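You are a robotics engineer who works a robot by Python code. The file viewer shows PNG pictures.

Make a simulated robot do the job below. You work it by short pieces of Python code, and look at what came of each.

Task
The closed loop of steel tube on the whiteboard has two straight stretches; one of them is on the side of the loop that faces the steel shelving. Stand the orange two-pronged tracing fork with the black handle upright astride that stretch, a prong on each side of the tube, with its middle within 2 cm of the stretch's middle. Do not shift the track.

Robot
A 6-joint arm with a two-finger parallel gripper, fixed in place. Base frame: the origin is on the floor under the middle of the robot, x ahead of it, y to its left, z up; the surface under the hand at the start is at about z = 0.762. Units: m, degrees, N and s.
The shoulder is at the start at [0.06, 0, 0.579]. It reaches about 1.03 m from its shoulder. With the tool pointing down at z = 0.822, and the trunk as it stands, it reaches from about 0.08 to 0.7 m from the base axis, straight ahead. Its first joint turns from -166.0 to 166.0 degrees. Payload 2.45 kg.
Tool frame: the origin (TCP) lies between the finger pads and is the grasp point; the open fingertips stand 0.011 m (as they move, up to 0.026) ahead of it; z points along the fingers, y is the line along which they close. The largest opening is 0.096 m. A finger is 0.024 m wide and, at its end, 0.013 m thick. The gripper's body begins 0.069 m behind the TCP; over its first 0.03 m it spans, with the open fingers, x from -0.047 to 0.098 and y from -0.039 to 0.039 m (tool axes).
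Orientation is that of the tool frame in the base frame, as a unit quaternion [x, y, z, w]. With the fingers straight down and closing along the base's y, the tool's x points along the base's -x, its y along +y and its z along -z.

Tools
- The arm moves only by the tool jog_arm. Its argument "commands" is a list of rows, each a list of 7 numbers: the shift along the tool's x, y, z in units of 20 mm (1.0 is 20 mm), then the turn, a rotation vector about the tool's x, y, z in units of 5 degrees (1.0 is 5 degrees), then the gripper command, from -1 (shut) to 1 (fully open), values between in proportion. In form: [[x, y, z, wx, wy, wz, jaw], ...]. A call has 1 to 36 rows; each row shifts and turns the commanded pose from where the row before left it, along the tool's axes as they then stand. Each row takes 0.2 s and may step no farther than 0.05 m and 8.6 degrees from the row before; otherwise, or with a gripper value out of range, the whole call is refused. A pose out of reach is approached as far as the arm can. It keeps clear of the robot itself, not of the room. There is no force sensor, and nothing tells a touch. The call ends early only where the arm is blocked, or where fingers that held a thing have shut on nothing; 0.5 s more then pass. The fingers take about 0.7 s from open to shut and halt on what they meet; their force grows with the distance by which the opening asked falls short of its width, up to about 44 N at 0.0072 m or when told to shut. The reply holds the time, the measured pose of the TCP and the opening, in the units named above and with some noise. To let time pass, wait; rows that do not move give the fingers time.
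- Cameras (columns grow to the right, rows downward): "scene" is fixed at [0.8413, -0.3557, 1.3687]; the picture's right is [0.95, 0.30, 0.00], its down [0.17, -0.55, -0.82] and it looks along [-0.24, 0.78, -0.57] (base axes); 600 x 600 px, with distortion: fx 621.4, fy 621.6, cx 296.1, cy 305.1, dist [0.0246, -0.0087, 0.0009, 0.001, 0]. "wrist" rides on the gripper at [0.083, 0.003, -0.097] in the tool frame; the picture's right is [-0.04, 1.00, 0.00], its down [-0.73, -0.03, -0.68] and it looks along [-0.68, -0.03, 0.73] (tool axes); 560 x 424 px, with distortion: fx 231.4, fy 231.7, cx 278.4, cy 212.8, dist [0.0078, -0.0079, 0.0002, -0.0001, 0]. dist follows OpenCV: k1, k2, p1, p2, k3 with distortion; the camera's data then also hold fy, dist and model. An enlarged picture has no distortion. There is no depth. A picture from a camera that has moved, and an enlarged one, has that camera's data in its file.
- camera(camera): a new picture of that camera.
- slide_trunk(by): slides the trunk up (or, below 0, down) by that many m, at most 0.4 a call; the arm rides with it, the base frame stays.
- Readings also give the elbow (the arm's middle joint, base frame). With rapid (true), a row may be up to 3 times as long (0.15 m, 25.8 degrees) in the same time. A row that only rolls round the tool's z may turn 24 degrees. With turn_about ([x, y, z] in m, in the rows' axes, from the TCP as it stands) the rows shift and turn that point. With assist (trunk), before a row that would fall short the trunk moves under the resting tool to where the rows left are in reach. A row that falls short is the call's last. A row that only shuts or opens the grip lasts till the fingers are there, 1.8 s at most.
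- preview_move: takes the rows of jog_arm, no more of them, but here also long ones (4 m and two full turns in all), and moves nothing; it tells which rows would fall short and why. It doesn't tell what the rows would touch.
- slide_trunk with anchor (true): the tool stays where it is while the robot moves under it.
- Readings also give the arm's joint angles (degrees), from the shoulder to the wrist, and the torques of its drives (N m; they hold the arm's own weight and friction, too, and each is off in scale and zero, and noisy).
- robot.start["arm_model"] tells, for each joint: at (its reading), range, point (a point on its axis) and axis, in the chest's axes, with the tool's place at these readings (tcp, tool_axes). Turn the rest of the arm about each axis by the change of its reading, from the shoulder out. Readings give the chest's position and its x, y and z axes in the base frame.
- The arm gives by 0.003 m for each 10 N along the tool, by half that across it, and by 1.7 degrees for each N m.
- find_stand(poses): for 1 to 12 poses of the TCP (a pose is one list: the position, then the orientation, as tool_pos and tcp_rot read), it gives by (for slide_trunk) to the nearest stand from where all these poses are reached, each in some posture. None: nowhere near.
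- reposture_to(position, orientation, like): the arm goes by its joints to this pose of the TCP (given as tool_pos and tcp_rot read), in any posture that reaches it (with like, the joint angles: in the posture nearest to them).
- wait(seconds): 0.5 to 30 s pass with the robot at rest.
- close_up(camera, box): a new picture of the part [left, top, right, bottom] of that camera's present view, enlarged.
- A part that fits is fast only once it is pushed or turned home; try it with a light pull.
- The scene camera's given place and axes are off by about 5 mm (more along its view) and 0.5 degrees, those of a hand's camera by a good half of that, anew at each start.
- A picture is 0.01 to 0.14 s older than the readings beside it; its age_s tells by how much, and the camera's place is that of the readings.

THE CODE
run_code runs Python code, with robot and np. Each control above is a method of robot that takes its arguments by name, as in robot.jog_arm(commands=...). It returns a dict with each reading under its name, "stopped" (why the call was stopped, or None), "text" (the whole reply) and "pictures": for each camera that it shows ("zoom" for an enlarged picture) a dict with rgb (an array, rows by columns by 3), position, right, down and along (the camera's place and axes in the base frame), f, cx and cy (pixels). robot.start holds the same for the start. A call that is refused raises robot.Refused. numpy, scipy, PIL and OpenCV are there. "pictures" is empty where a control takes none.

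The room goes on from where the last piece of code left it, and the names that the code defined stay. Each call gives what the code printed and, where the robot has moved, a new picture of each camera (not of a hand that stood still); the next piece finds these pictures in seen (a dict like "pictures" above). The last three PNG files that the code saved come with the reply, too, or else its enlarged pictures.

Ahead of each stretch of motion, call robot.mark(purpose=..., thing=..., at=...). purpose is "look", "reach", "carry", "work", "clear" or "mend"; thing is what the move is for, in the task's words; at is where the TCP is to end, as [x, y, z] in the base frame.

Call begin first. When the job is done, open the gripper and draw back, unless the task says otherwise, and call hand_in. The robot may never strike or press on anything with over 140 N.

Request:
begin()

```text
The code runs in /workdir/runs/start0.
t: 0.0
tool_pos: [0.4428, 0.0776, 0.9663]
tcp_rot: [0.0, 1.0, -0.001, -0.001]
gripper_width: 0.0959
joint angles: [-11.4, 2.5, 0.0, 63.1, 0.0, 114.5, 11.4]
joint torques: [0.4, -11.72, -0.41, -9.79, 0.02, 0.05, -0.02]
elbow: [0.1148, 0.0102, 0.9914]
trunk travel left (down, up): [-0.114, 0.036]
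chest position: [0.0002, -0.0003, 0.5788]
chest axes: [[1.0, 0.0, 0.0], [0.0, 1.0, -0.0001], [0.0, 0.0001, 1.0]]
at 0 s; pictures: scene, wrist
```

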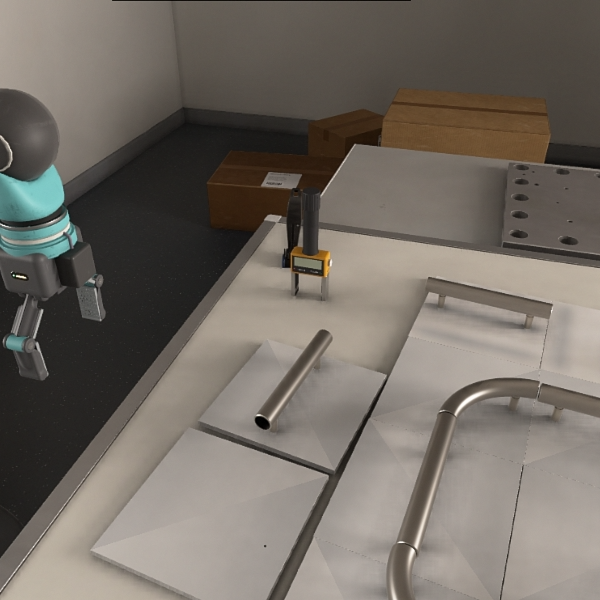

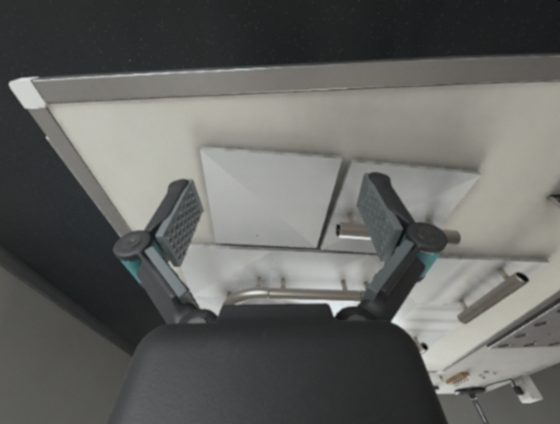

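```python
import json
for k,v in robot.start.items():
    if k!='pictures': print(k, v)
for k,p in robot.start['pictures'].items():
    print(k,{a:b for a,b in p.items() if a!='rgb'})
from PIL import Image
r=robot.close_up(camera='scene',box=[250,170,390,310])
print({a:b for a,b in r['pictures']['zoom'].items() if a!='rgb'})
r=robot.close_up(camera='wrist',box=[380,260,560,424])
r=robot.close_up(camera='wrist',box=[130,170,450,424])
```

```text
stopped None
text t: 0.0
tool_pos: [0.4428, 0.0776, 0.9663]
tcp_rot: [0.0, 1.0, -0.001, -0.001]
gripper_width: 0.0959
joint angles: [-11.4, 2.5, 0.0, 63.1, 0.0, 114.5, 11.4]
joint torques: [0.4, -11.72, -0.41, -9.79, 0.02, 0.05, -0.02]
elbow: [0.1148, 0.0102, 0.9914]
trunk travel left (down, up): [-0.114, 0.036]
chest position: [0.0002, -0.0003, 0.5788]
chest axes: [[1.0, 0.0, 0.0], [0.0, 1.0, -0.0001], [0.0, 0.0001, 1.0]]
t 0.0
tool_pos [0.4428, 0.0776, 0.9663]
tcp_rot [0.0, 1.0, -0.001, -0.001]
gripper_width 0.0959
joint angles [-11.4, 2.5, 0.0, 63.1, 0.0, 114.5, 11.4]
joint torques [0.4, -11.72, -0.41, -9.79, 0.02, 0.05, -0.02]
elbow [0.1148, 0.0102, 0.9914]
trunk travel left (down, up) [-0.114, 0.036]
chest position [0.0002, -0.0003, 0.5788]
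chest axes [[1.0, 0.0, 0.0], [0.0, 1.0, -0.0001], [0.0, 0.0001, 1.0]]
arm_model {'at': [-11.37, 2.48, 0.0, 63.06, -0.01, 114.46, 11.35], 'range': [[-164.0, 164.0], [-84.0, 118.0], [0.0, 0.0], [2.0, 147.0], [-164.0, 164.0], [-115.0, 115.0], [-172.0, 172.0]], 'point': [[0.06, 0.0, -0.1749], [0.06, -0.0001, 0.0001], [0.0653, 0.001, 0.1248], [0.1168, 0.0113, 0.414], [0.2102, 0.0301, 0.5013], [0.4432, 0.077, 0.6095], [0.4432, 0.077, 0.5395]], 'axis': [[0.0, 0.0001, -1.0], [-0.1972, 0.9804, 0.0001], [0.0, 0.0, 0.0], [-0.1972, 0.9804, 0.0001], [0.8923, 0.1794, 0.4142], [-0.1971, 0.9804, -0.0001], [0.0001, -0.0001, -1.0]], 'slides': [False, False, False, False, False, False, False], 'tcp': [0.4432, 0.0769, 0.3879], 'tool_axes': [[-1.0, -0.0003, -0.0001], [-0.0003, 1.0, -0.0001], [0.0001, -0.0001, -1.0]]}
scene {'position': array([ 0.8413, -0.3557,  1.3687]), 'right': array([0.955 , 0.2968, 0.    ]), 'down': array([ 0.17  , -0.5469, -0.8198]), 'along': array([-0.2433,  0.7828, -0.5727]), 'f': 621.4, 'cx': 296.1, 'cy': 305.1, 'fy': 621.6, 'dist': array([ 0.0246, -0.0087,  0.0009,  0.001 ,  0.    ]), 'model': 'radial', 'age_s': 0.101}
wrist {'position': array([0.3608, 0.0795, 1.0646]), 'right': array([ 0.0397,  0.9992, -0.0014]), 'down': array([ 0.7334, -0.0282,  0.6792]), 'along': array([ 0.6787, -0.0279, -0.7339]), 'f': 231.4, 'cx': 278.4, 'cy': 212.8, 'fy': 231.7, 'dist': array([ 0.0078, -0.0079,  0.0002, -0.0001,  0.    ]), 'model': 'radial', 'age_s': 0.105}
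{'position': array([ 0.8413, -0.3557,  1.3687]), 'right': array([0.955 , 0.2968, 0.    ]), 'down': array([ 0.17  , -0.5469, -0.8198]), 'along': array([-0.2433,  0.7828, -0.5727]), 'f': 2665.7, 'cx': 197.6, 'cy': 578.8, 'age_s': 0.101}
at 0 s; pictures: 002_zoom.png, 003_zoom.png, 004_zoom.png
```

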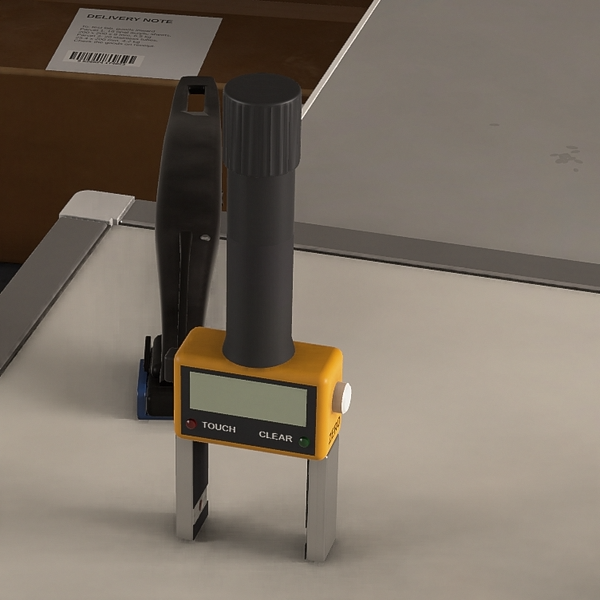

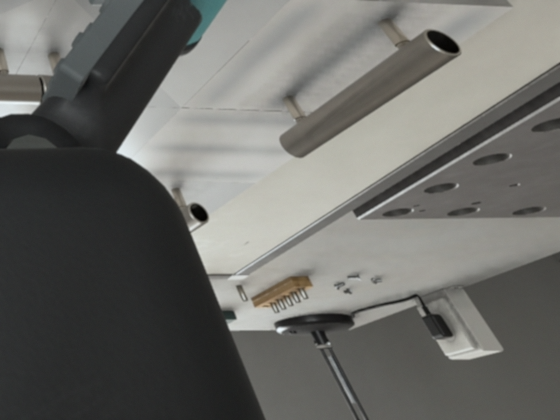

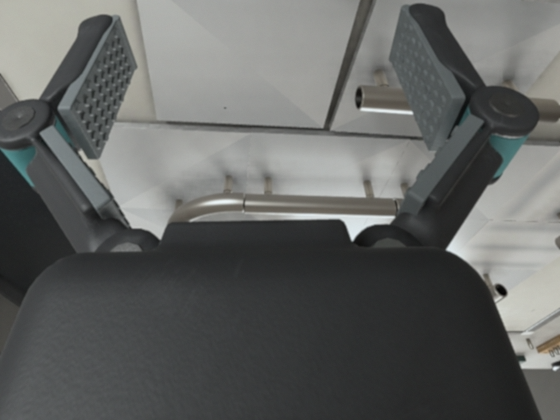

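```python
import cv2
from scipy.spatial.transform import Rotation as Rot
def ray(p,u,v):
    if 'dist' in p and p.get('dist') is not None:
        K=np.array([[p['f'],0,p['cx']],[0,p.get('fy',p['f']),p['cy']],[0,0,1]])
        x,y=cv2.undistortPoints(np.array([[[u,v]]],float),K,np.array(p['dist'],float))[0,0]
    else:
        x=(u-p['cx'])/p['f'];y=(v-p['cy'])/p.get('fy',p['f'])
    d=x*np.array(p['right'])+y*np.array(p['down'])+np.array(p['along'])
    return np.array(p['position']),d/np.linalg.norm(d)
def onz(p,u,v,z):
    o,d=ray(p,u,v);return o+d*(z-o[2])/d[2]
def proj(p,P):
    q=np.array(P,float)-p['position'];x=q@p['right']/(q@p['along']);y=q@p['down']/(q@p['along'])
    if 'dist' in p and p.get('dist') is not None:
        k1,k2,p1,p2,k3=p['dist'];r2=x*x+y*y;s=1+k1*r2+k2*r2*r2+k3*r2**3
        x,y=x*s+2*p1*x*y+p2*(r2+2*x*x),y*s+p1*(r2+2*y*y)+2*p2*x*y
    return np.array([p['cx']+p['f']*x,p['cy']+p.get('fy',p['f'])*y])
def tri(*rs):
    A=np.zeros((3,3));b=np.zeros(3)
    for o,d in rs:
        M=np.eye(3)-np.outer(d,d);A+=M;b+=M@o
    P=np.linalg.solve(A,b)
    return P,[float(np.linalg.norm(np.cross(P-o,d))) for o,d in rs]
np.set_printoptions(precision=4,suppress=True)
S0=robot.start['pictures']['scene'];W0=robot.start['pictures']['wrist']
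for n,(u,v,z) in dict(prL=(294,296,.762),prR=(324,301,.762),s1=(447,412,.80),s2=(407,543,.80),s3=(539,390,.8),tileA=(91,551,.765),tileB=(328,475,.765),tileC=(191,428,.765),corner=(268,215,.77)).items():
    print(n,onz(S0,u,v,z))
print(tri(ray(S0,91,551),ray(W0,201,148)))
print(tri(ray(S0,191,428),ray(W0,342,157)))
print(tri(ray(S0,328,475),ray(W0,318,247)))
print(tri(ray(S0,263,422),ray(W0,338,231)))
print(tri(ray(S0,407,545),ray(W0,269,293)))
print(tri(ray(S0,447,413),ray(W0,361,296)))
zs=[robot.close_up(camera='scene',box=b)['pictures']['zoom'] for b in ([340,340,600,600],[300,50,600,350],[0,0,300,300])]
```

```text
prL [0.5719 0.4989 0.762 ]
prR [0.6257 0.4996 0.762 ]
s1 [0.8549 0.251  0.8   ]
s2 [0.8354 0.0475 0.8   ]
s3 [0.9669 0.3294 0.8   ]
tileA [ 0.5107 -0.0384  0.765 ]
tileB [0.729  0.1363 0.765 ]
tileC [0.5363 0.1578 0.765 ]
corner [0.4309 0.7637 0.77  ]
(array([ 0.5104, -0.0367,  0.7633]), [0.001009727572805781, 0.0010097275728057351])
(array([0.5339, 0.1641, 0.7598]), [0.0015646987688679222, 0.001564698768867953])
(array([0.7301, 0.141 , 0.766 ]), [0.00445504070399958, 0.0044550407039997])
(array([0.6392, 0.1618, 0.8076]), [0.0035764362165990856, 0.003576436216598906])
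(array([0.836 , 0.0392, 0.8094]), [0.0005186897918338514, 0.0005186897918337814])
(array([0.8552, 0.2427, 0.809 ]), [0.0021213781847205047, 0.0021213781847203407])
at 0 s; pictures: 005_zoom.png, 006_zoom.png, 007_zoom.png
```

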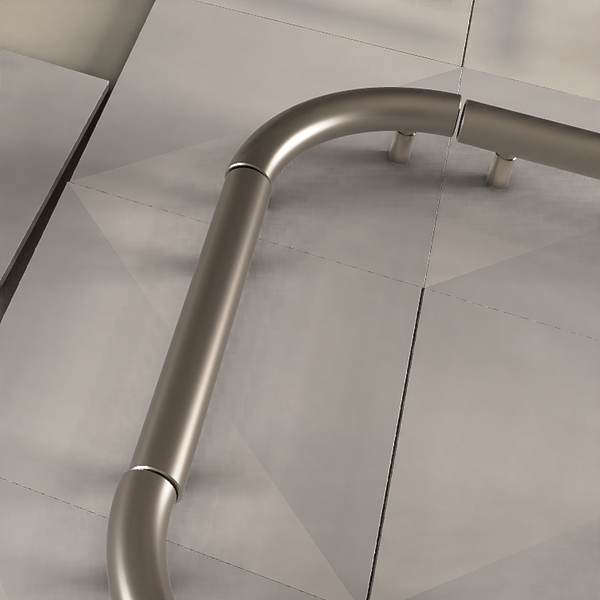

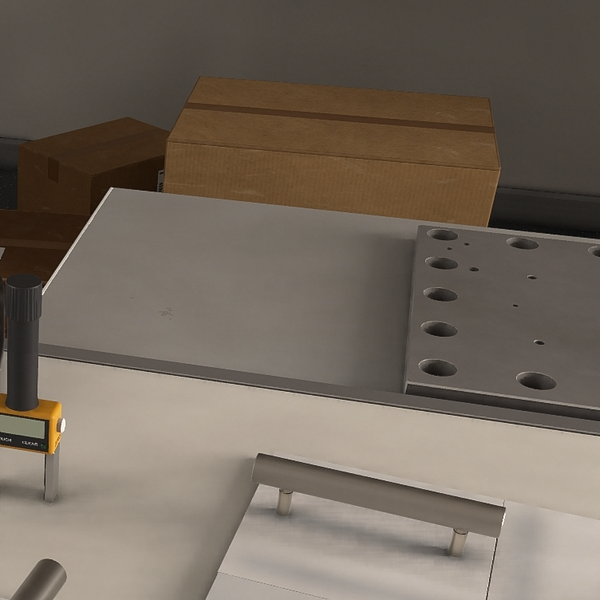

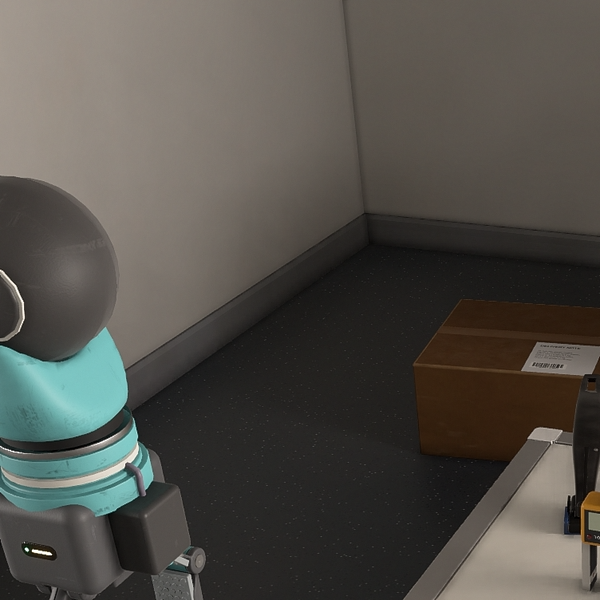

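```python
def topdown(p,z,x0=0.3,x1=1.4,y0=-0.35,y1=0.85,res=0.0015):
    xs=np.arange(x1,x0,-res);ys=np.arange(y1,y0,-res)
    X,Y=np.meshgrid(xs,ys,indexing='ij')
    q=np.stack([X,Y,np.full_like(X,z)],-1)-p['position']
    a=q@p['along'];x=q@p['right']/a;y=q@p['down']/a
    bad=(a<=0)|(x*x+y*y>3.2)
    if 'dist' in p:
        k1,k2,p1,p2,k3=p['dist'];r2=x*x+y*y;s=1+k1*r2+k2*r2*r2
        x,y=x*s+2*p1*x*y+p2*(r2+2*x*x),y*s+p1*(r2+2*y*y)+2*p2*x*y
    u=(p['cx']+p['f']*x).astype(np.float32);v=(p['cy']+p.get('fy',p['f'])*y).astype(np.float32)
    u[bad]=-10
    return cv2.remap(p['rgb'],u,v,cv2.INTER_LINEAR)
Image.fromarray(topdown(S0,0.809)).save('td.png')
print('room corner',onz(S0,184,122,0),onz(S0,70,208,0),onz(S0,600,162,0))
Z1=robot.close_up(camera='scene',box=[262,215,362,315])['pictures']['zoom']
Z2=robot.close_up(camera='scene',box=[255,175,355,275])['pictures']['zoom']
Image.fromarray(Z1['rgb']).resize((1200,1200),Image.LANCZOS).save('z1.png')
Image.fromarray(Z2['rgb']).resize((1200,1200),Image.LANCZOS).save('z2.png')
```

```text
room corner [-1.0796  3.3186  0.    ] [-1.0556  1.9836  0.    ] [1.4859 3.3838 0.    ]
at 0 s; pictures: td.png, z1.png, z2.png
```

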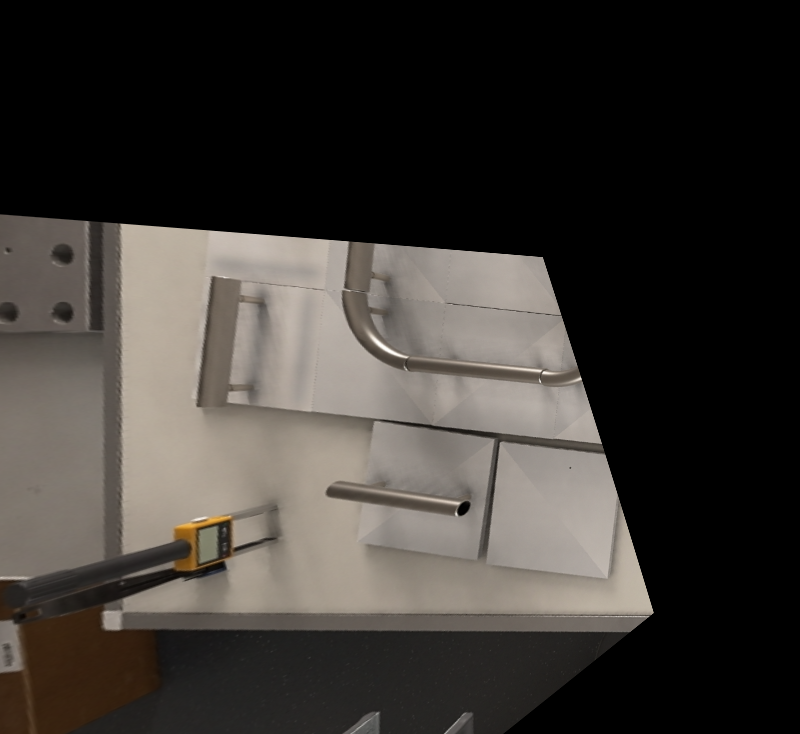

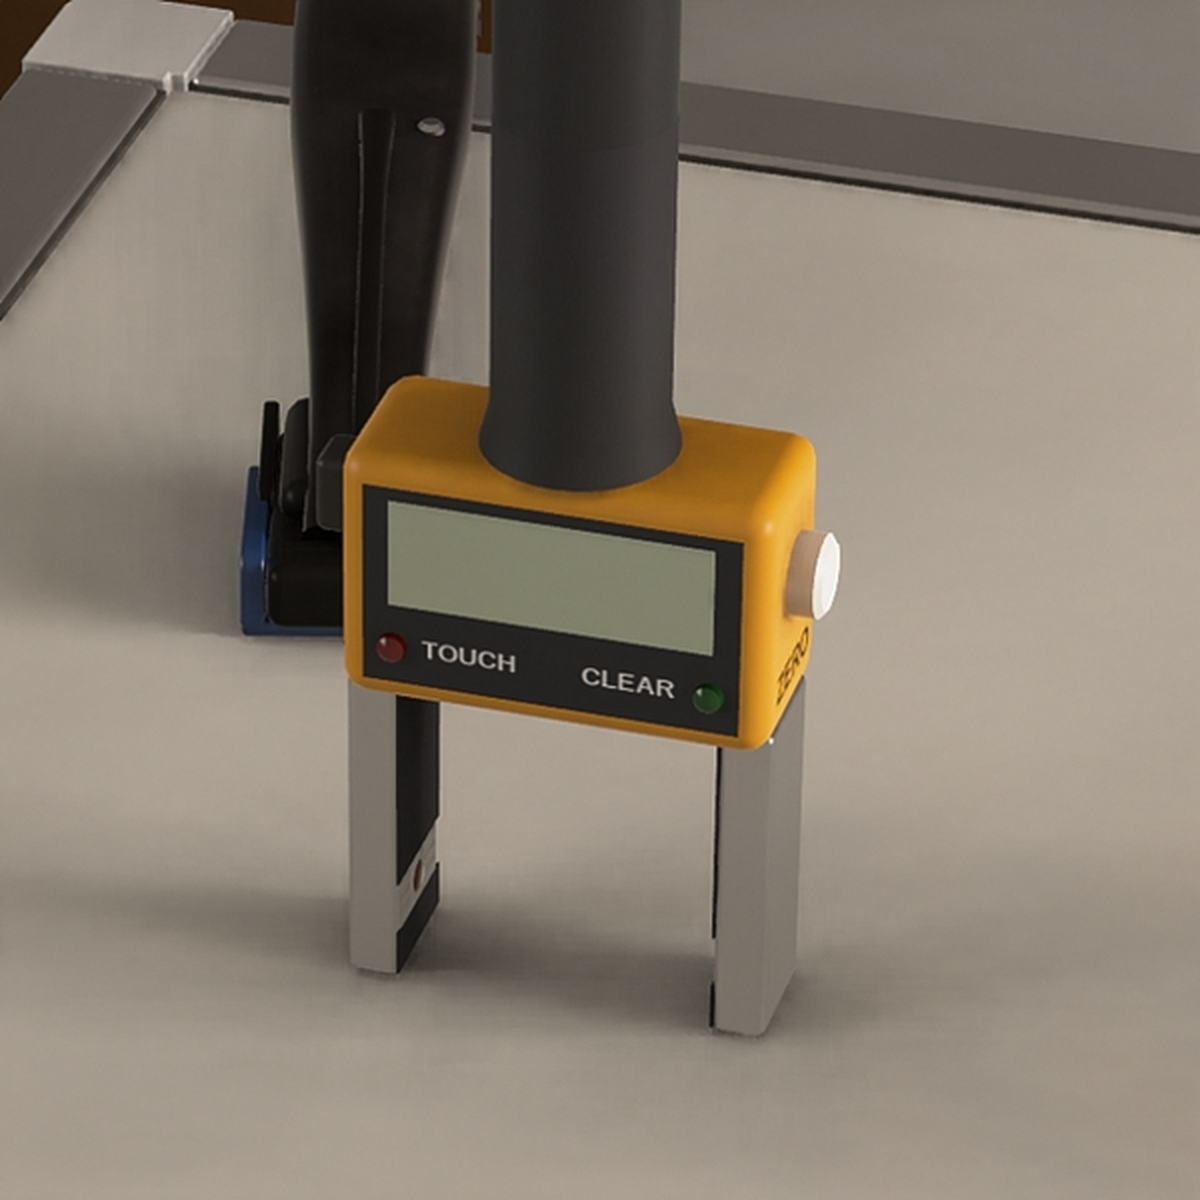

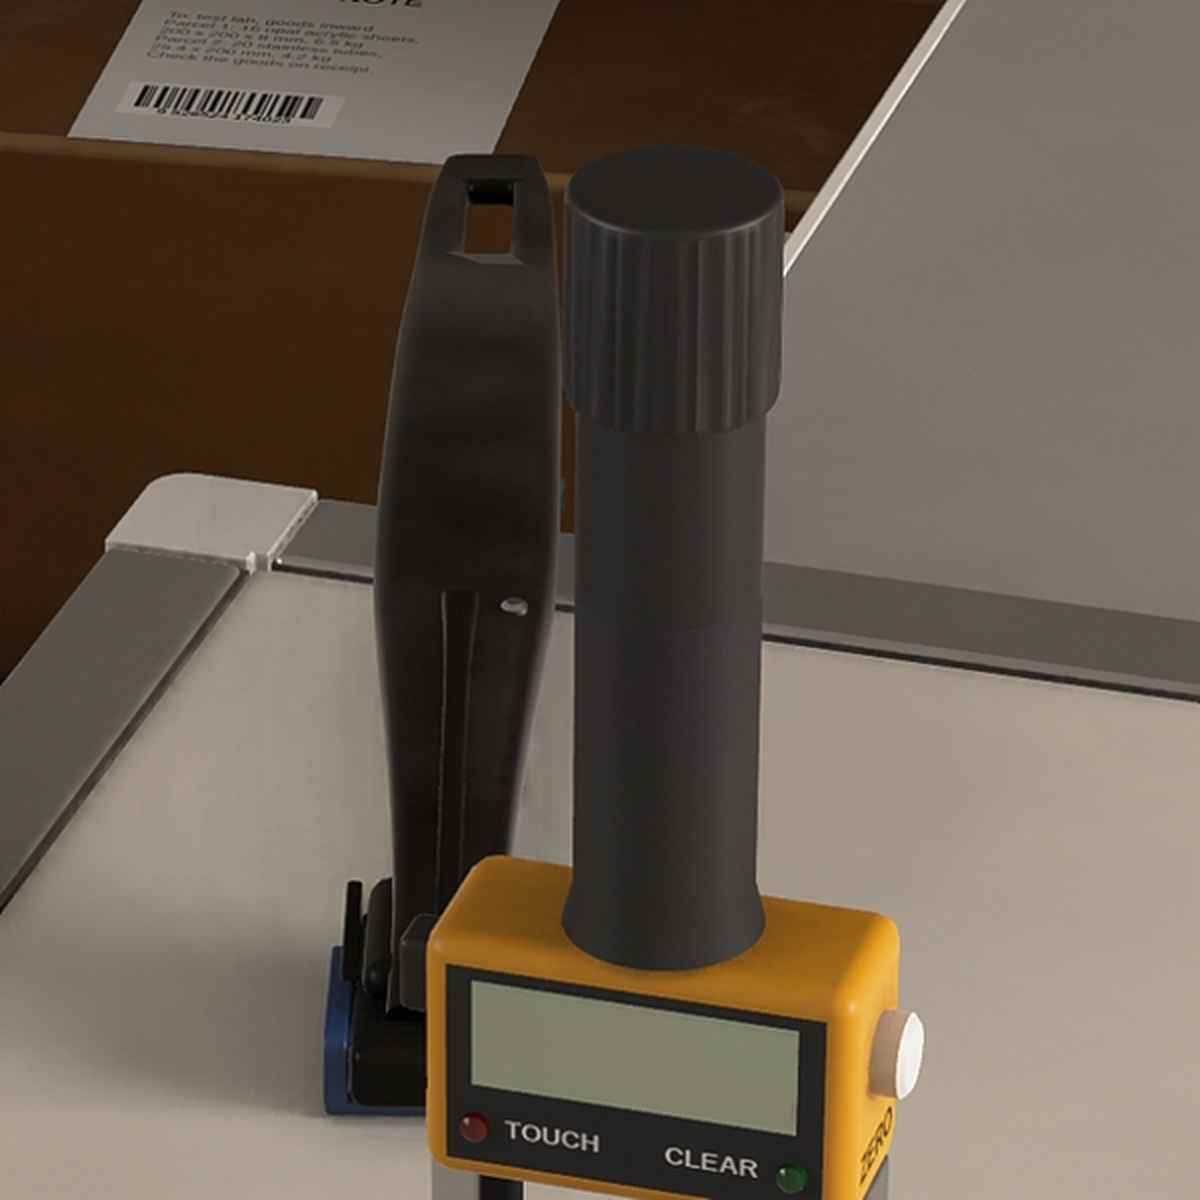

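```python
def zz(u,v): return (u+0.5)/2-0.5,(v+0.5)/2-0.5
pts={}
for n,(u,v) in dict(Lfl=(351,967),Lfr=(397,974),Lbr=(439,903),Rfl=(714,1028),Rfr=(763,1035),Rbr=(796,962),blueL=(243,635),blueR=(343,636)).items():
    pts[n]=onz(Z1,*zz(u,v),0.762);print(n,pts[n])
d=pts['Rfr']-pts['Lfl'];print('yaw',np.degrees(np.arctan2(d[1],d[0])),np.linalg.norm(d))
cen=(pts['Lfl']+pts['Rbr'])/2;print('centre',cen)
def onvert(p,u,v,xy):
    o,d=ray(p,u,v);t=((np.array(xy)-o[:2])@d[:2])/(d[:2]@d[:2]);return o+t*d
for n,(u,v) in dict(top=(675,190),topL=(565,190),topR=(785,195),knobbotL=(564,388),knobbotR=(781,392),shL=(576,600),shR=(762,600),baseL=(562,922),baseR=(766,926)).items():
    print(n,onvert(Z2,*zz(u,v),cen[:2]))
print('body bottom',onvert(Z1,*zz(763,750),pts['Rfr'][:2]+[0,-0.003]))
print('black tool top',onvert(Z2,*zz(490,158),pts['blueR'][:2]+[0,0.02]))
am=robot.start['arm_model']
AX=np.array(am['axis']);PT=np.array(am['point']);AT=np.array(am['at']);RG=np.array(am['range'])
def fk(q,chest=0.5788,full=False):
    R=np.eye(3);t=np.zeros(3);js=[]
    for i in range(7):
        js.append(R@PT[i]+t+[0,0,chest])
        if i==2: continue
        Ri=Rot.from_rotvec(AX[i]/np.linalg.norm(AX[i])*np.radians(q[i]-AT[i])).as_matrix()
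        t=t+R@(PT[i]-Ri@PT[i]);R=R@Ri
    P=R@np.array(am['tcp'])+t+[0,0,chest];M=R@np.array(am['tool_axes']).T
    return (P,M,js) if full else (P,M)
from scipy.optimize import least_squares
idx=[0,1,3,4,5,6]
def ik(P,M,q0,chest=0.5788):
    def f(x):
        q=np.zeros(7);q[idx]=x;p,m=fk(q,chest)
        return np.r_[(p-P)*10,Rot.from_matrix(m.T@M).as_rotvec()]
    x0=np.clip(np.array(q0,float)[idx],RG[idx,0]+1e-3,RG[idx,1]-1e-3)
    s=least_squares(f,x0,bounds=(RG[idx,0],RG[idx,1]))
    q=np.zeros(7);q[idx]=s.x;return q,np.linalg.norm(s.fun)
def ori(yaw,tilt):
    return (Rot.from_euler('z',yaw,degrees=True)*Rot.from_euler('y',180-tilt,degrees=True)).as_matrix()
for tilt in (45,55,60,70,80):
  for yaw in (0,15,25):
    a=ik(np.array([.6,.5,.92]),ori(yaw,tilt),AT);b=ik(np.array([.845,.14,.925]),ori(yaw-6,tilt),AT);c=ik(np.array([.845,.14,1.01]),ori(yaw-6,tilt),AT)
    print(tilt,yaw,a[0].round(0),round(a[1],3),b[0].round(0),round(b[1],3),c[0].round(0),round(c[1],3))
```

```text
Lfl [0.5668 0.4987 0.762 ]
Lfr [0.5737 0.4989 0.762 ]
Lbr [0.5741 0.5185 0.762 ]
Rfl [0.6213 0.4992 0.762 ]
Rfr [0.6285 0.4996 0.762 ]
Rbr [0.6282 0.5191 0.762 ]
blueL [0.5229 0.5814 0.762 ]
blueR [0.5378 0.5858 0.762 ]
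yaw 0.877412321259283 0.06167475251459486
centre [0.5975 0.5089 0.762 ]
top [0.5973 0.5088 0.959 ]
topL [0.5836 0.5047 0.959 ]
topR [0.6111 0.5125 0.9586]
knobbotL [0.5836 0.5047 0.9306]
knobbotR [0.6112 0.5125 0.9304]
shL [0.5853 0.5053 0.8993]
shR [0.6094 0.5121 0.8996]
baseL [0.5838 0.5048 0.8493]
baseR [0.6109 0.5125 0.8491]
body bottom [0.6279 0.4965 0.8121]
black tool top [0.5415 0.6069 0.9138]
45 0 [-53.  43.   0.  17. -34.  88.  44.] 0.0 [-14.  47.   0.  11. -14.  75.  17.] 0.068 [-14.  43.   0.  11. -14.  67.  16.] 0.296
45 15 [-50.  32.   0.  39. -25.  72.  35.] 0.0 [-10.  46.   0.  11.  -1.  75.   1.] 0.043 [-10.  43.   0.  11.  -1.  67.   1.] 0.273
45 25 [-47.  28.   0.  44. -17.  65.  24.] 0.0 [ -8.  47.   0.  11.   8.  75. -10.] 0.051 [-8. 43.  0. 11.  8. 67. -9.] 0.28
55 0 [-54.  32.   0.  43. -45.  72.  56.] 0.0 [-15.  35.   0.  37. -20.  56.  24.] 0.0 [-15.  43.   0.  11. -18.  65.  18.] 0.144
55 15 [-51.  25.   0.  55. -35.  57.  44.] 0.0 [-10.  33.   0.  41.  -2.  51.   2.] 0.0 [-10.  43.   0.  11.  -1.  65.   1.] 0.116
55 25 [-48.  22.   0.  59. -26.  49.  31.] 0.0 [ -8.  33.   0.  40.  12.  53. -14.] 0.0 [ -8.  43.   0.  11.  10.  65. -10.] 0.124
60 0 [-55.  29.   0.  50. -51.  67.  62.] 0.0 [-15.  31.   0.  47. -25.  47.  29.] 0.0 [-15.  43.   0.  11. -20.  65.  18.] 0.068
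60 15 [-52.  23.   0.  61. -42.  51.  50.] 0.0 [-10.  29.   0.  50.  -2.  41.   2.] 0.0 [-10.  43.   0.  11.  -1.  64.   1.] 0.037
60 25 [-49.  20.   0.  65. -32.  42.  37.] 0.0 [ -7.  30.   0.  49.  15.  43. -17.] 0.0 [ -7.  43.   0.  11.  11.  64. -10.] 0.046
70 0 [-56.  26.   0.  61. -65.  60.  74.] 0.0 [-16.  26.   0.  60. -41.  32.  44.] 0.0 [-16.  33.   0.  36. -29.  47.  28.] 0.0
70 15 [-53.  19.   0.  71. -60.  42.  67.] 0.0 [-11.  24.   0.  63.  -4.  23.   4.] 0.0 [-11.  30.   0.  41.  -2.  39.   2.] 0.0
70 25 [-50.  17.   0.  75. -51.  30.  56.] 0.0 [ -7.  25.   0.  62.  26.  26. -28.] 0.0 [ -7.  30.   0.  40.  17.  42. -17.] 0.0
80 0 [-57.  25.   0.  69. -80.  57.  87.] 0.0 [-16.  24.   0.  69. -71.  23.  73.] 0.0 [-16.  27.   0.  52. -46.  31.  46.] 0.0
80 15 [-53.  18.   0.  79. -82.  38.  88.] 0.0 [-11.  22.   0.  72. -14.   6.  14.] 0.0 [-11.  24.   0.  55.  -4.  20.   4.] 0.0
80 25 [-50.  15.   0.  83. -83.  25.  87.] 0.0 [ -7.  23.   0.  71.  61.  14. -63.] 0.0 [ -7.  25.   0.  54.  31.  24. -31.] 0.0
at 0 s; pictures: none, as the robot has not moved
```

```python
from scipy.interpolate import CubicSpline, PchipInterpolator
cur={'P':np.array(robot.start['tool_pos']),'M':Rot.from_quat(robot.start['tcp_rot']).as_matrix(),'q':np.array(robot.start['joint angles'])}
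def upd(r):
    cur['P']=np.array(r['tool_pos']);cur['M']=Rot.from_quat(r['tcp_rot']).as_matrix();cur['q']=np.array(r['joint angles']);cur['r']=r
def jaw(w): return float(np.clip(2*w/0.096-1,-1,1))
def rows_from(poses,P=None,M=None):
    P=cur['P'] if P is None else P;M=cur['M'] if M is None else M;out=[]
    for p,m,j in poses:
        out.append([float(v) for v in np.r_[M.T@(p-P)/0.02,np.degrees(Rot.from_matrix(M.T@m).as_rotvec())/5,j]]);P,M=p,m
    return out
def ease(n):
    t=np.arange(1,n+1)/n;return t*t*(3-2*t)
def line(P0,M0,P1,M1,j0,j1,n):
    rv=Rot.from_matrix(M0.T@M1).as_rotvec()
    return [(P0+(P1-P0)*s,M0@Rot.from_rotvec(rv*s).as_matrix(),j0+(j1-j0)*s) for s in ease(n)]
def stats(rows):
    a=np.array(rows);print(len(rows),'rows, max step',np.linalg.norm(a[:,:3],axis=1).max()*.02,'max turn',np.linalg.norm(a[:,3:6],axis=1).max()*5)
Mg=ori(20,65);G=np.array([0.5975,0.5089,0.897]);PRE=G-0.085*Mg[:,2]
MID=cur['P']+(PRE-cur['P'])*0.45+[0,0,0.015];Mm=ori(3,42)
A=line(cur['P'],cur['M'],MID,Mm,1,1,9);B=line(MID,Mm,PRE,Mg,1,jaw(.07),9)
rA=rows_from(A);stats(rA);stats(rows_from(A+B));print(MID,PRE)
print(robot.preview_move(commands=rows_from(A+B+line(PRE,Mg,G,Mg,.4,.4,6)))['text'])
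q=cur['q']
for p,m,j in A+B:
    q,e=ik(p,m,q);print(q.round(0),round(e,4),fk(q,full=True)[2][3].round(3),fk(q,full=True)[2][5].round(3))
```

```text
9 rows, max step 0.030864894371184854 max turn 7.007642466893623
18 rows, max step 0.038127907216068395 max turn 7.007642466893623
[0.4798 0.2598 0.9663] [0.5251 0.4826 0.9329]
every row is in reach
[-13.   2.   0.  64.  -0. 113.  12.] 0.0 [0.113 0.012 0.993] [0.439 0.084 1.188]
[-15.   1.   0.  65.  -1. 109.  14.] 0.0 [0.105 0.012 0.994] [0.427 0.1   1.187]
[-19.  -1.   0.  67.  -3. 103.  18.] 0.0 [0.093 0.012 0.995] [0.411 0.124 1.184]
[-25.  -2.   0.  70.  -7.  96.  22.] 0.0 [0.082 0.01  0.996] [0.392 0.151 1.178]
[-30.  -3.   0.  73. -11.  89.  26.] 0.0 [0.073 0.007 0.997] [0.373 0.18  1.168]
[-35.  -4.   0.  76. -16.  82.  31.] 0.0 [0.068 0.006 0.997] [0.356 0.208 1.156]
[-39.  -4.   0.  78. -21.  76.  36.] 0.0 [0.066 0.005 0.997] [0.343 0.231 1.144]
[-42.  -4.   0.  79. -25.  73.  39.] 0.0 [0.066 0.005 0.997] [0.335 0.246 1.135]
[-43.  -4.   0.  80. -27.  72.  41.] 0.0 [0.066 0.006 0.997] [0.332 0.252 1.131]
[-44.  -4.   0.  80. -27.  71.  41.] 0.0 [0.068 0.008 0.997] [0.331 0.258 1.128]
[-45.  -3.   0.  80. -29.  68.  43.] 0.0 [0.073 0.013 0.996] [0.33  0.273 1.119]
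[-48.  -2.   0.  81. -32.  64.  45.] 0.0 [0.079 0.021 0.996] [0.329 0.295 1.106]
[-50.   1.   0.  81. -35.  59.  48.] 0.0 [0.088 0.033 0.995] [0.328 0.32  1.09 ]
[-52.   3.   0.  81. -39.  55.  51.] 0.0 [0.098 0.049 0.992] [0.329 0.347 1.073]
[-54.   6.   0.  80. -43.  50.  54.] 0.0 [0.107 0.065 0.989] [0.331 0.372 1.056]
[-55.   8.   0.  80. -47.  47.  56.] 0.0 [0.115 0.08  0.985] [0.333 0.394 1.041]
[-56.  10.   0.  79. -50.  44.  58.] 0.0 [0.121 0.091 0.982] [0.335 0.408 1.03 ]
[-56.  10.   0.  79. -51.  44.  59.] 0.0 [0.124 0.095 0.981] [0.336 0.414 1.027]
at 0 s; pictures: scene, wrist
```

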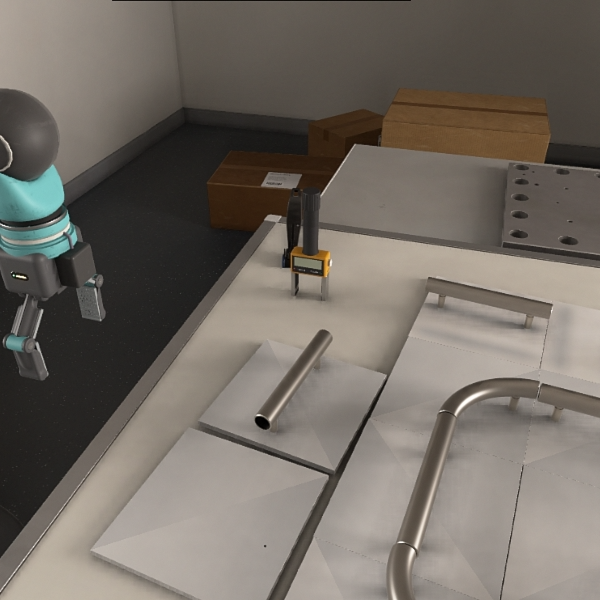

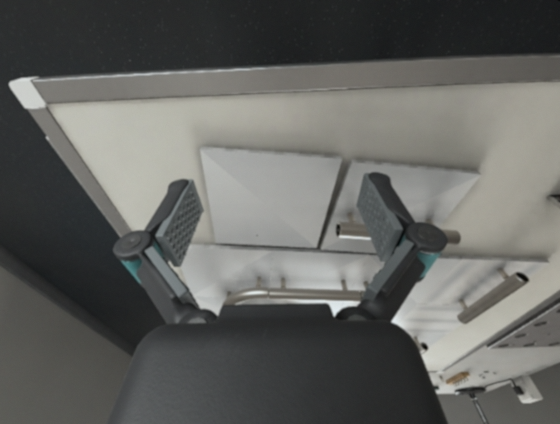

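```python
robot.mark(purpose='reach',thing='orange tracing fork, by its black handle',at=[float(v) for v in G])
r=robot.jog_arm(commands=rA);upd(r);print(r['text'])
W1=robot.camera(camera='wrist')['pictures']['wrist']
Image.fromarray(W1['rgb'][::-1,::-1]).resize((1120,848),Image.LANCZOS).save('w1.png')
Image.fromarray(topdown(W1,0.809,x1=1.7,y0=-0.5)).save('td1.png')
```

```text
t: 2.3
tool_pos: [0.4801, 0.26, 0.9665]
tcp_rot: [-0.024, 0.932, 0.01, 0.361]
gripper_width: 0.0959
joint angles: [-42.8, -4.4, 0.0, 80.0, -26.9, 71.5, 40.8]
joint torques: [1.0, -9.82, -0.25, -11.08, -0.55, -0.84, -0.04]
elbow: [0.0681, 0.0044, 0.9972]
joints allow a turn about the tool's z of: [130.0, -210.0]
trunk travel left (down, up): [-0.114, 0.036]
chest position: [0.0002, -0.0003, 0.5788]
chest axes: [[1.0, 0.0, 0.0001], [0.0, 1.0, -0.0001], [-0.0001, 0.0001, 1.0]]
at 2 s; pictures: scene, wrist, w1.png, td1.png
```

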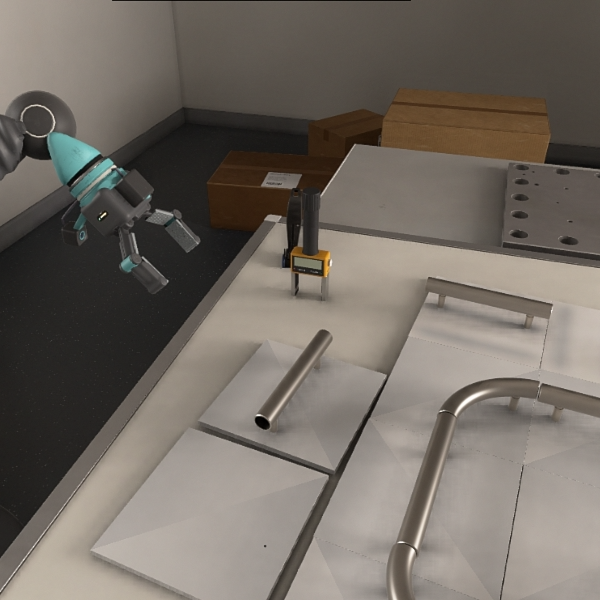

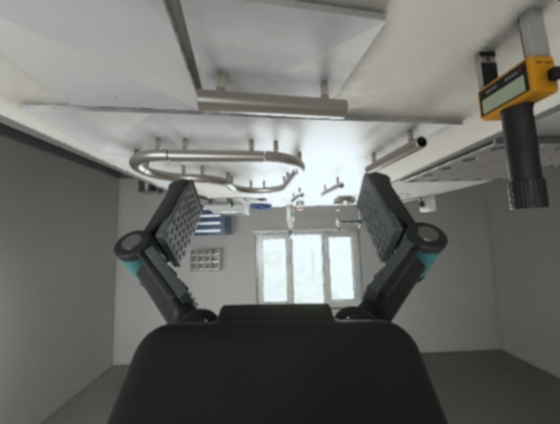

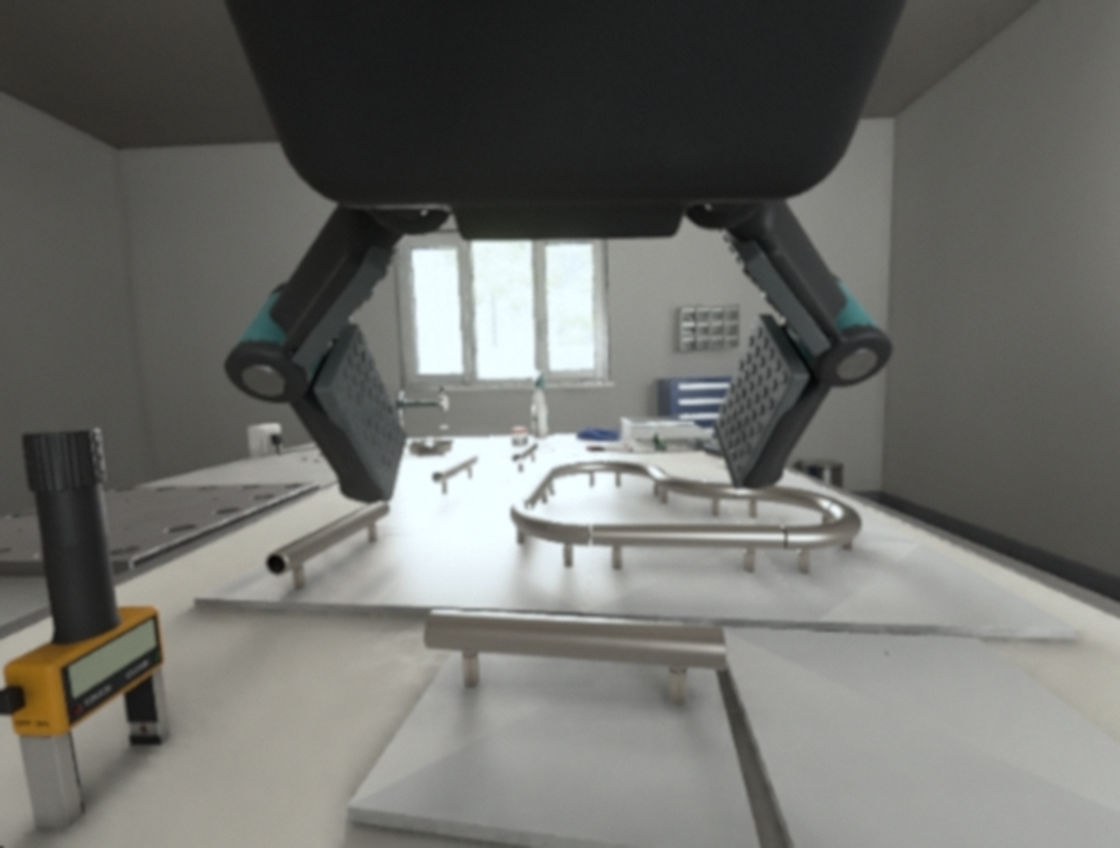

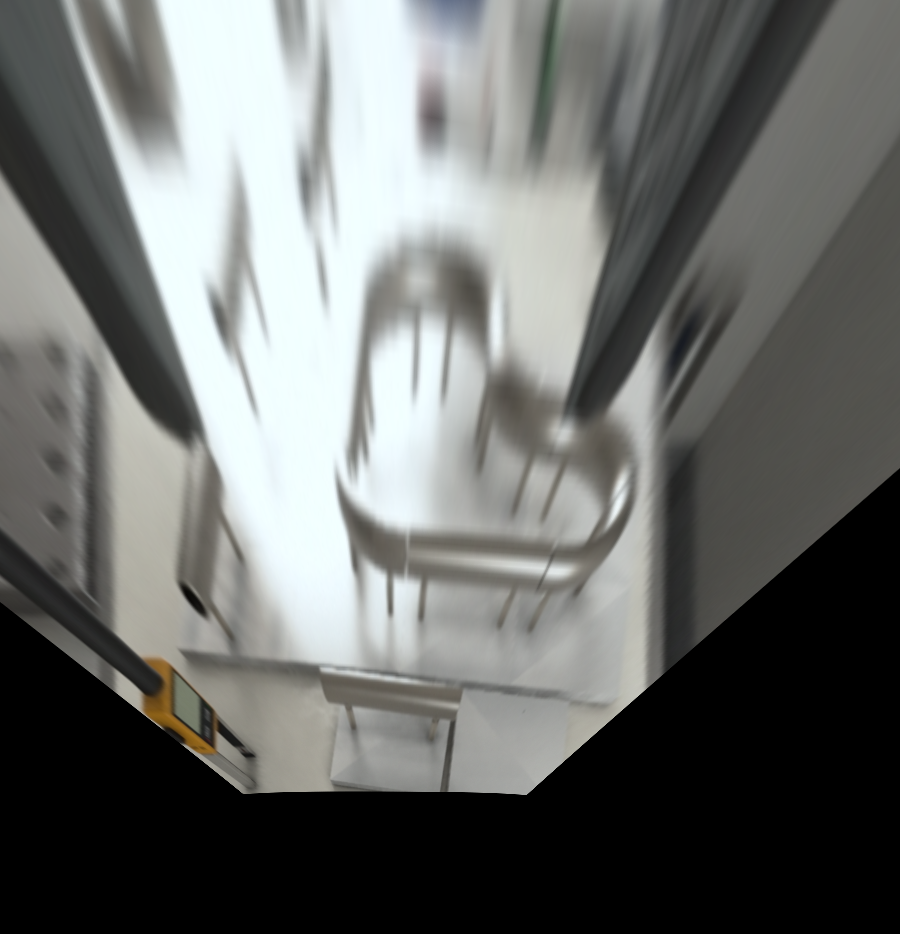

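```python
Wa=robot.close_up(camera='wrist',box=[150,110,282,210])['pictures']['zoom']
Wb=robot.close_up(camera='wrist',box=[400,0,560,121])['pictures']['zoom']
Wc=robot.close_up(camera='wrist',box=[400,100,560,221])['pictures']['zoom']
for n,p in (('wa',Wa),('wb',Wb),('wc',Wc)):
    print(p['rgb'].shape);Image.fromarray(p['rgb']).resize((p['rgb'].shape[1]*2,p['rgb'].shape[0]*2),Image.LANCZOS).save(n+'.png')
```

```text
(420, 560, 3)
(420, 560, 3)
(420, 560, 3)
at 2 s; pictures: wa.png, wb.png, wc.png
```

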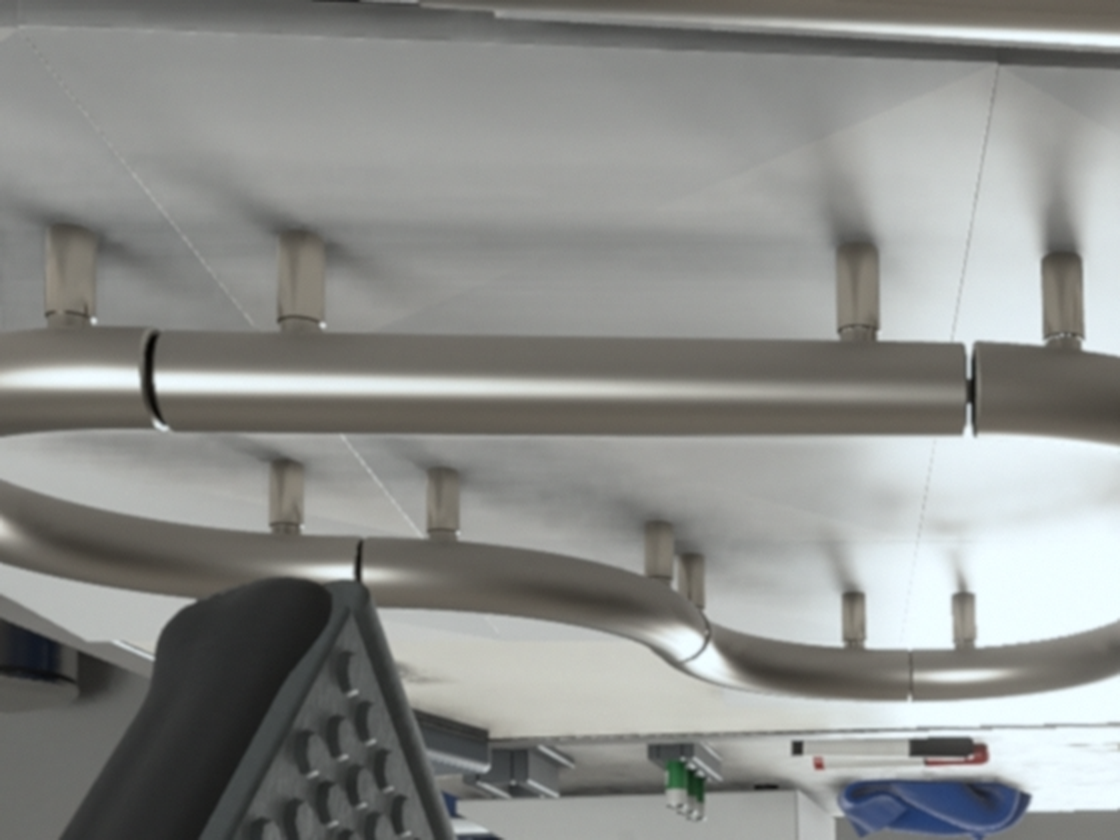

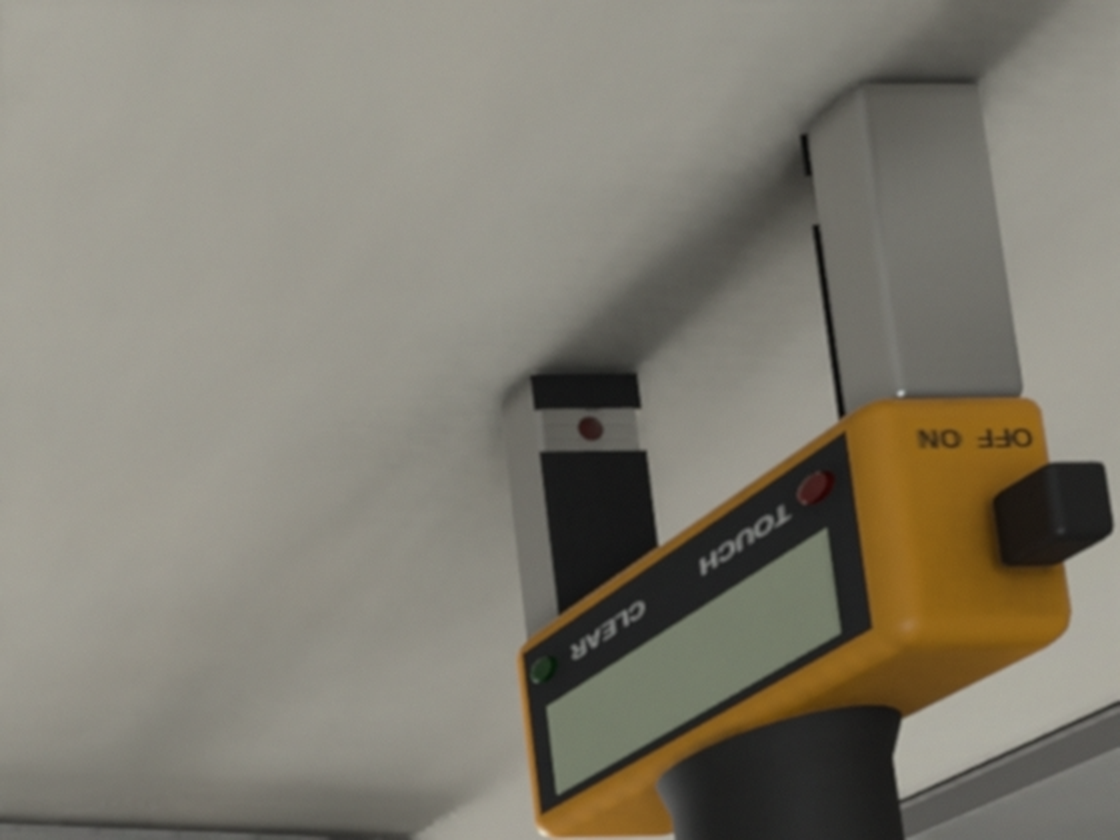

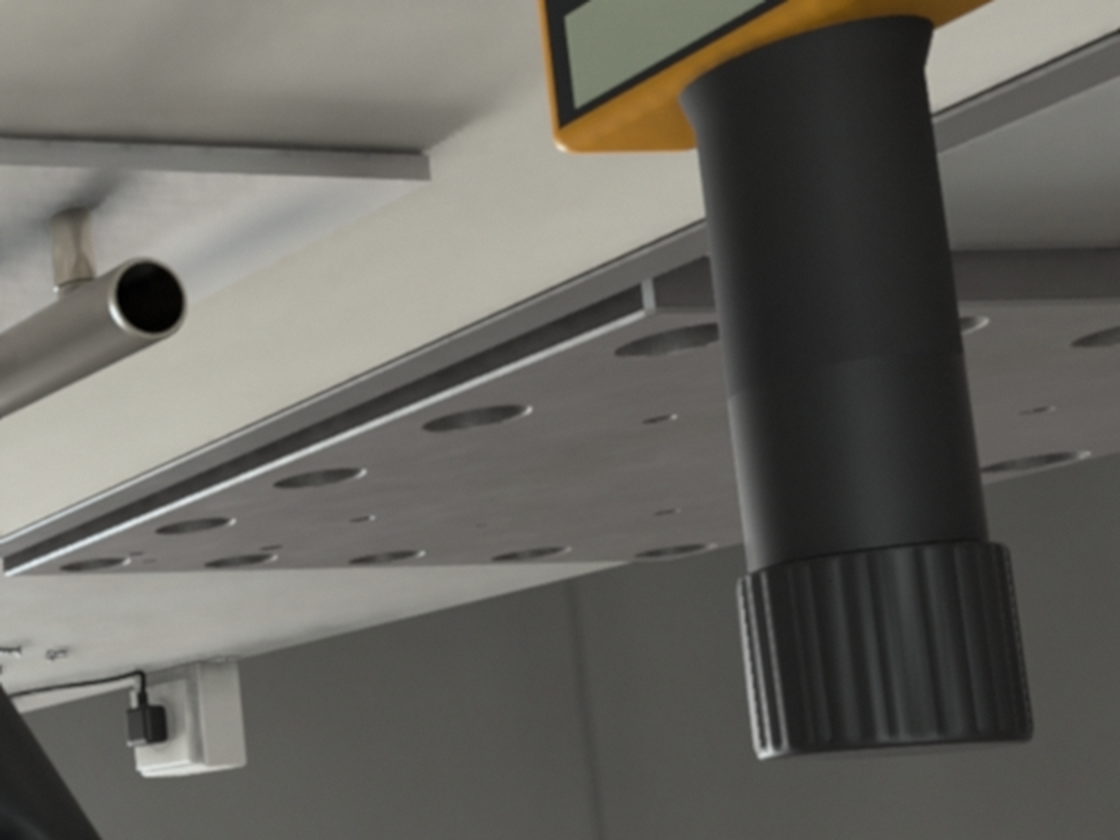

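```python
Sa=robot.close_up(camera='scene',box=[400,370,500,470])['pictures']['zoom']
Sb=robot.close_up(camera='scene',box=[360,490,460,590])['pictures']['zoom']
for n,p in (('sa',Sa),('sb',Sb)):
    Image.fromarray(p['rgb']).resize((1200,1200),Image.LANCZOS).save(n+'.png')
Wd=robot.close_up(camera='wrist',box=[120,160,280,281])['pictures']['zoom']
Image.fromarray(Wd['rgb'][::-1,::-1]).resize((1120,848),Image.LANCZOS).save('wd.png')
```

```text
at 2 s; pictures: sa.png, sb.png, wd.png
```

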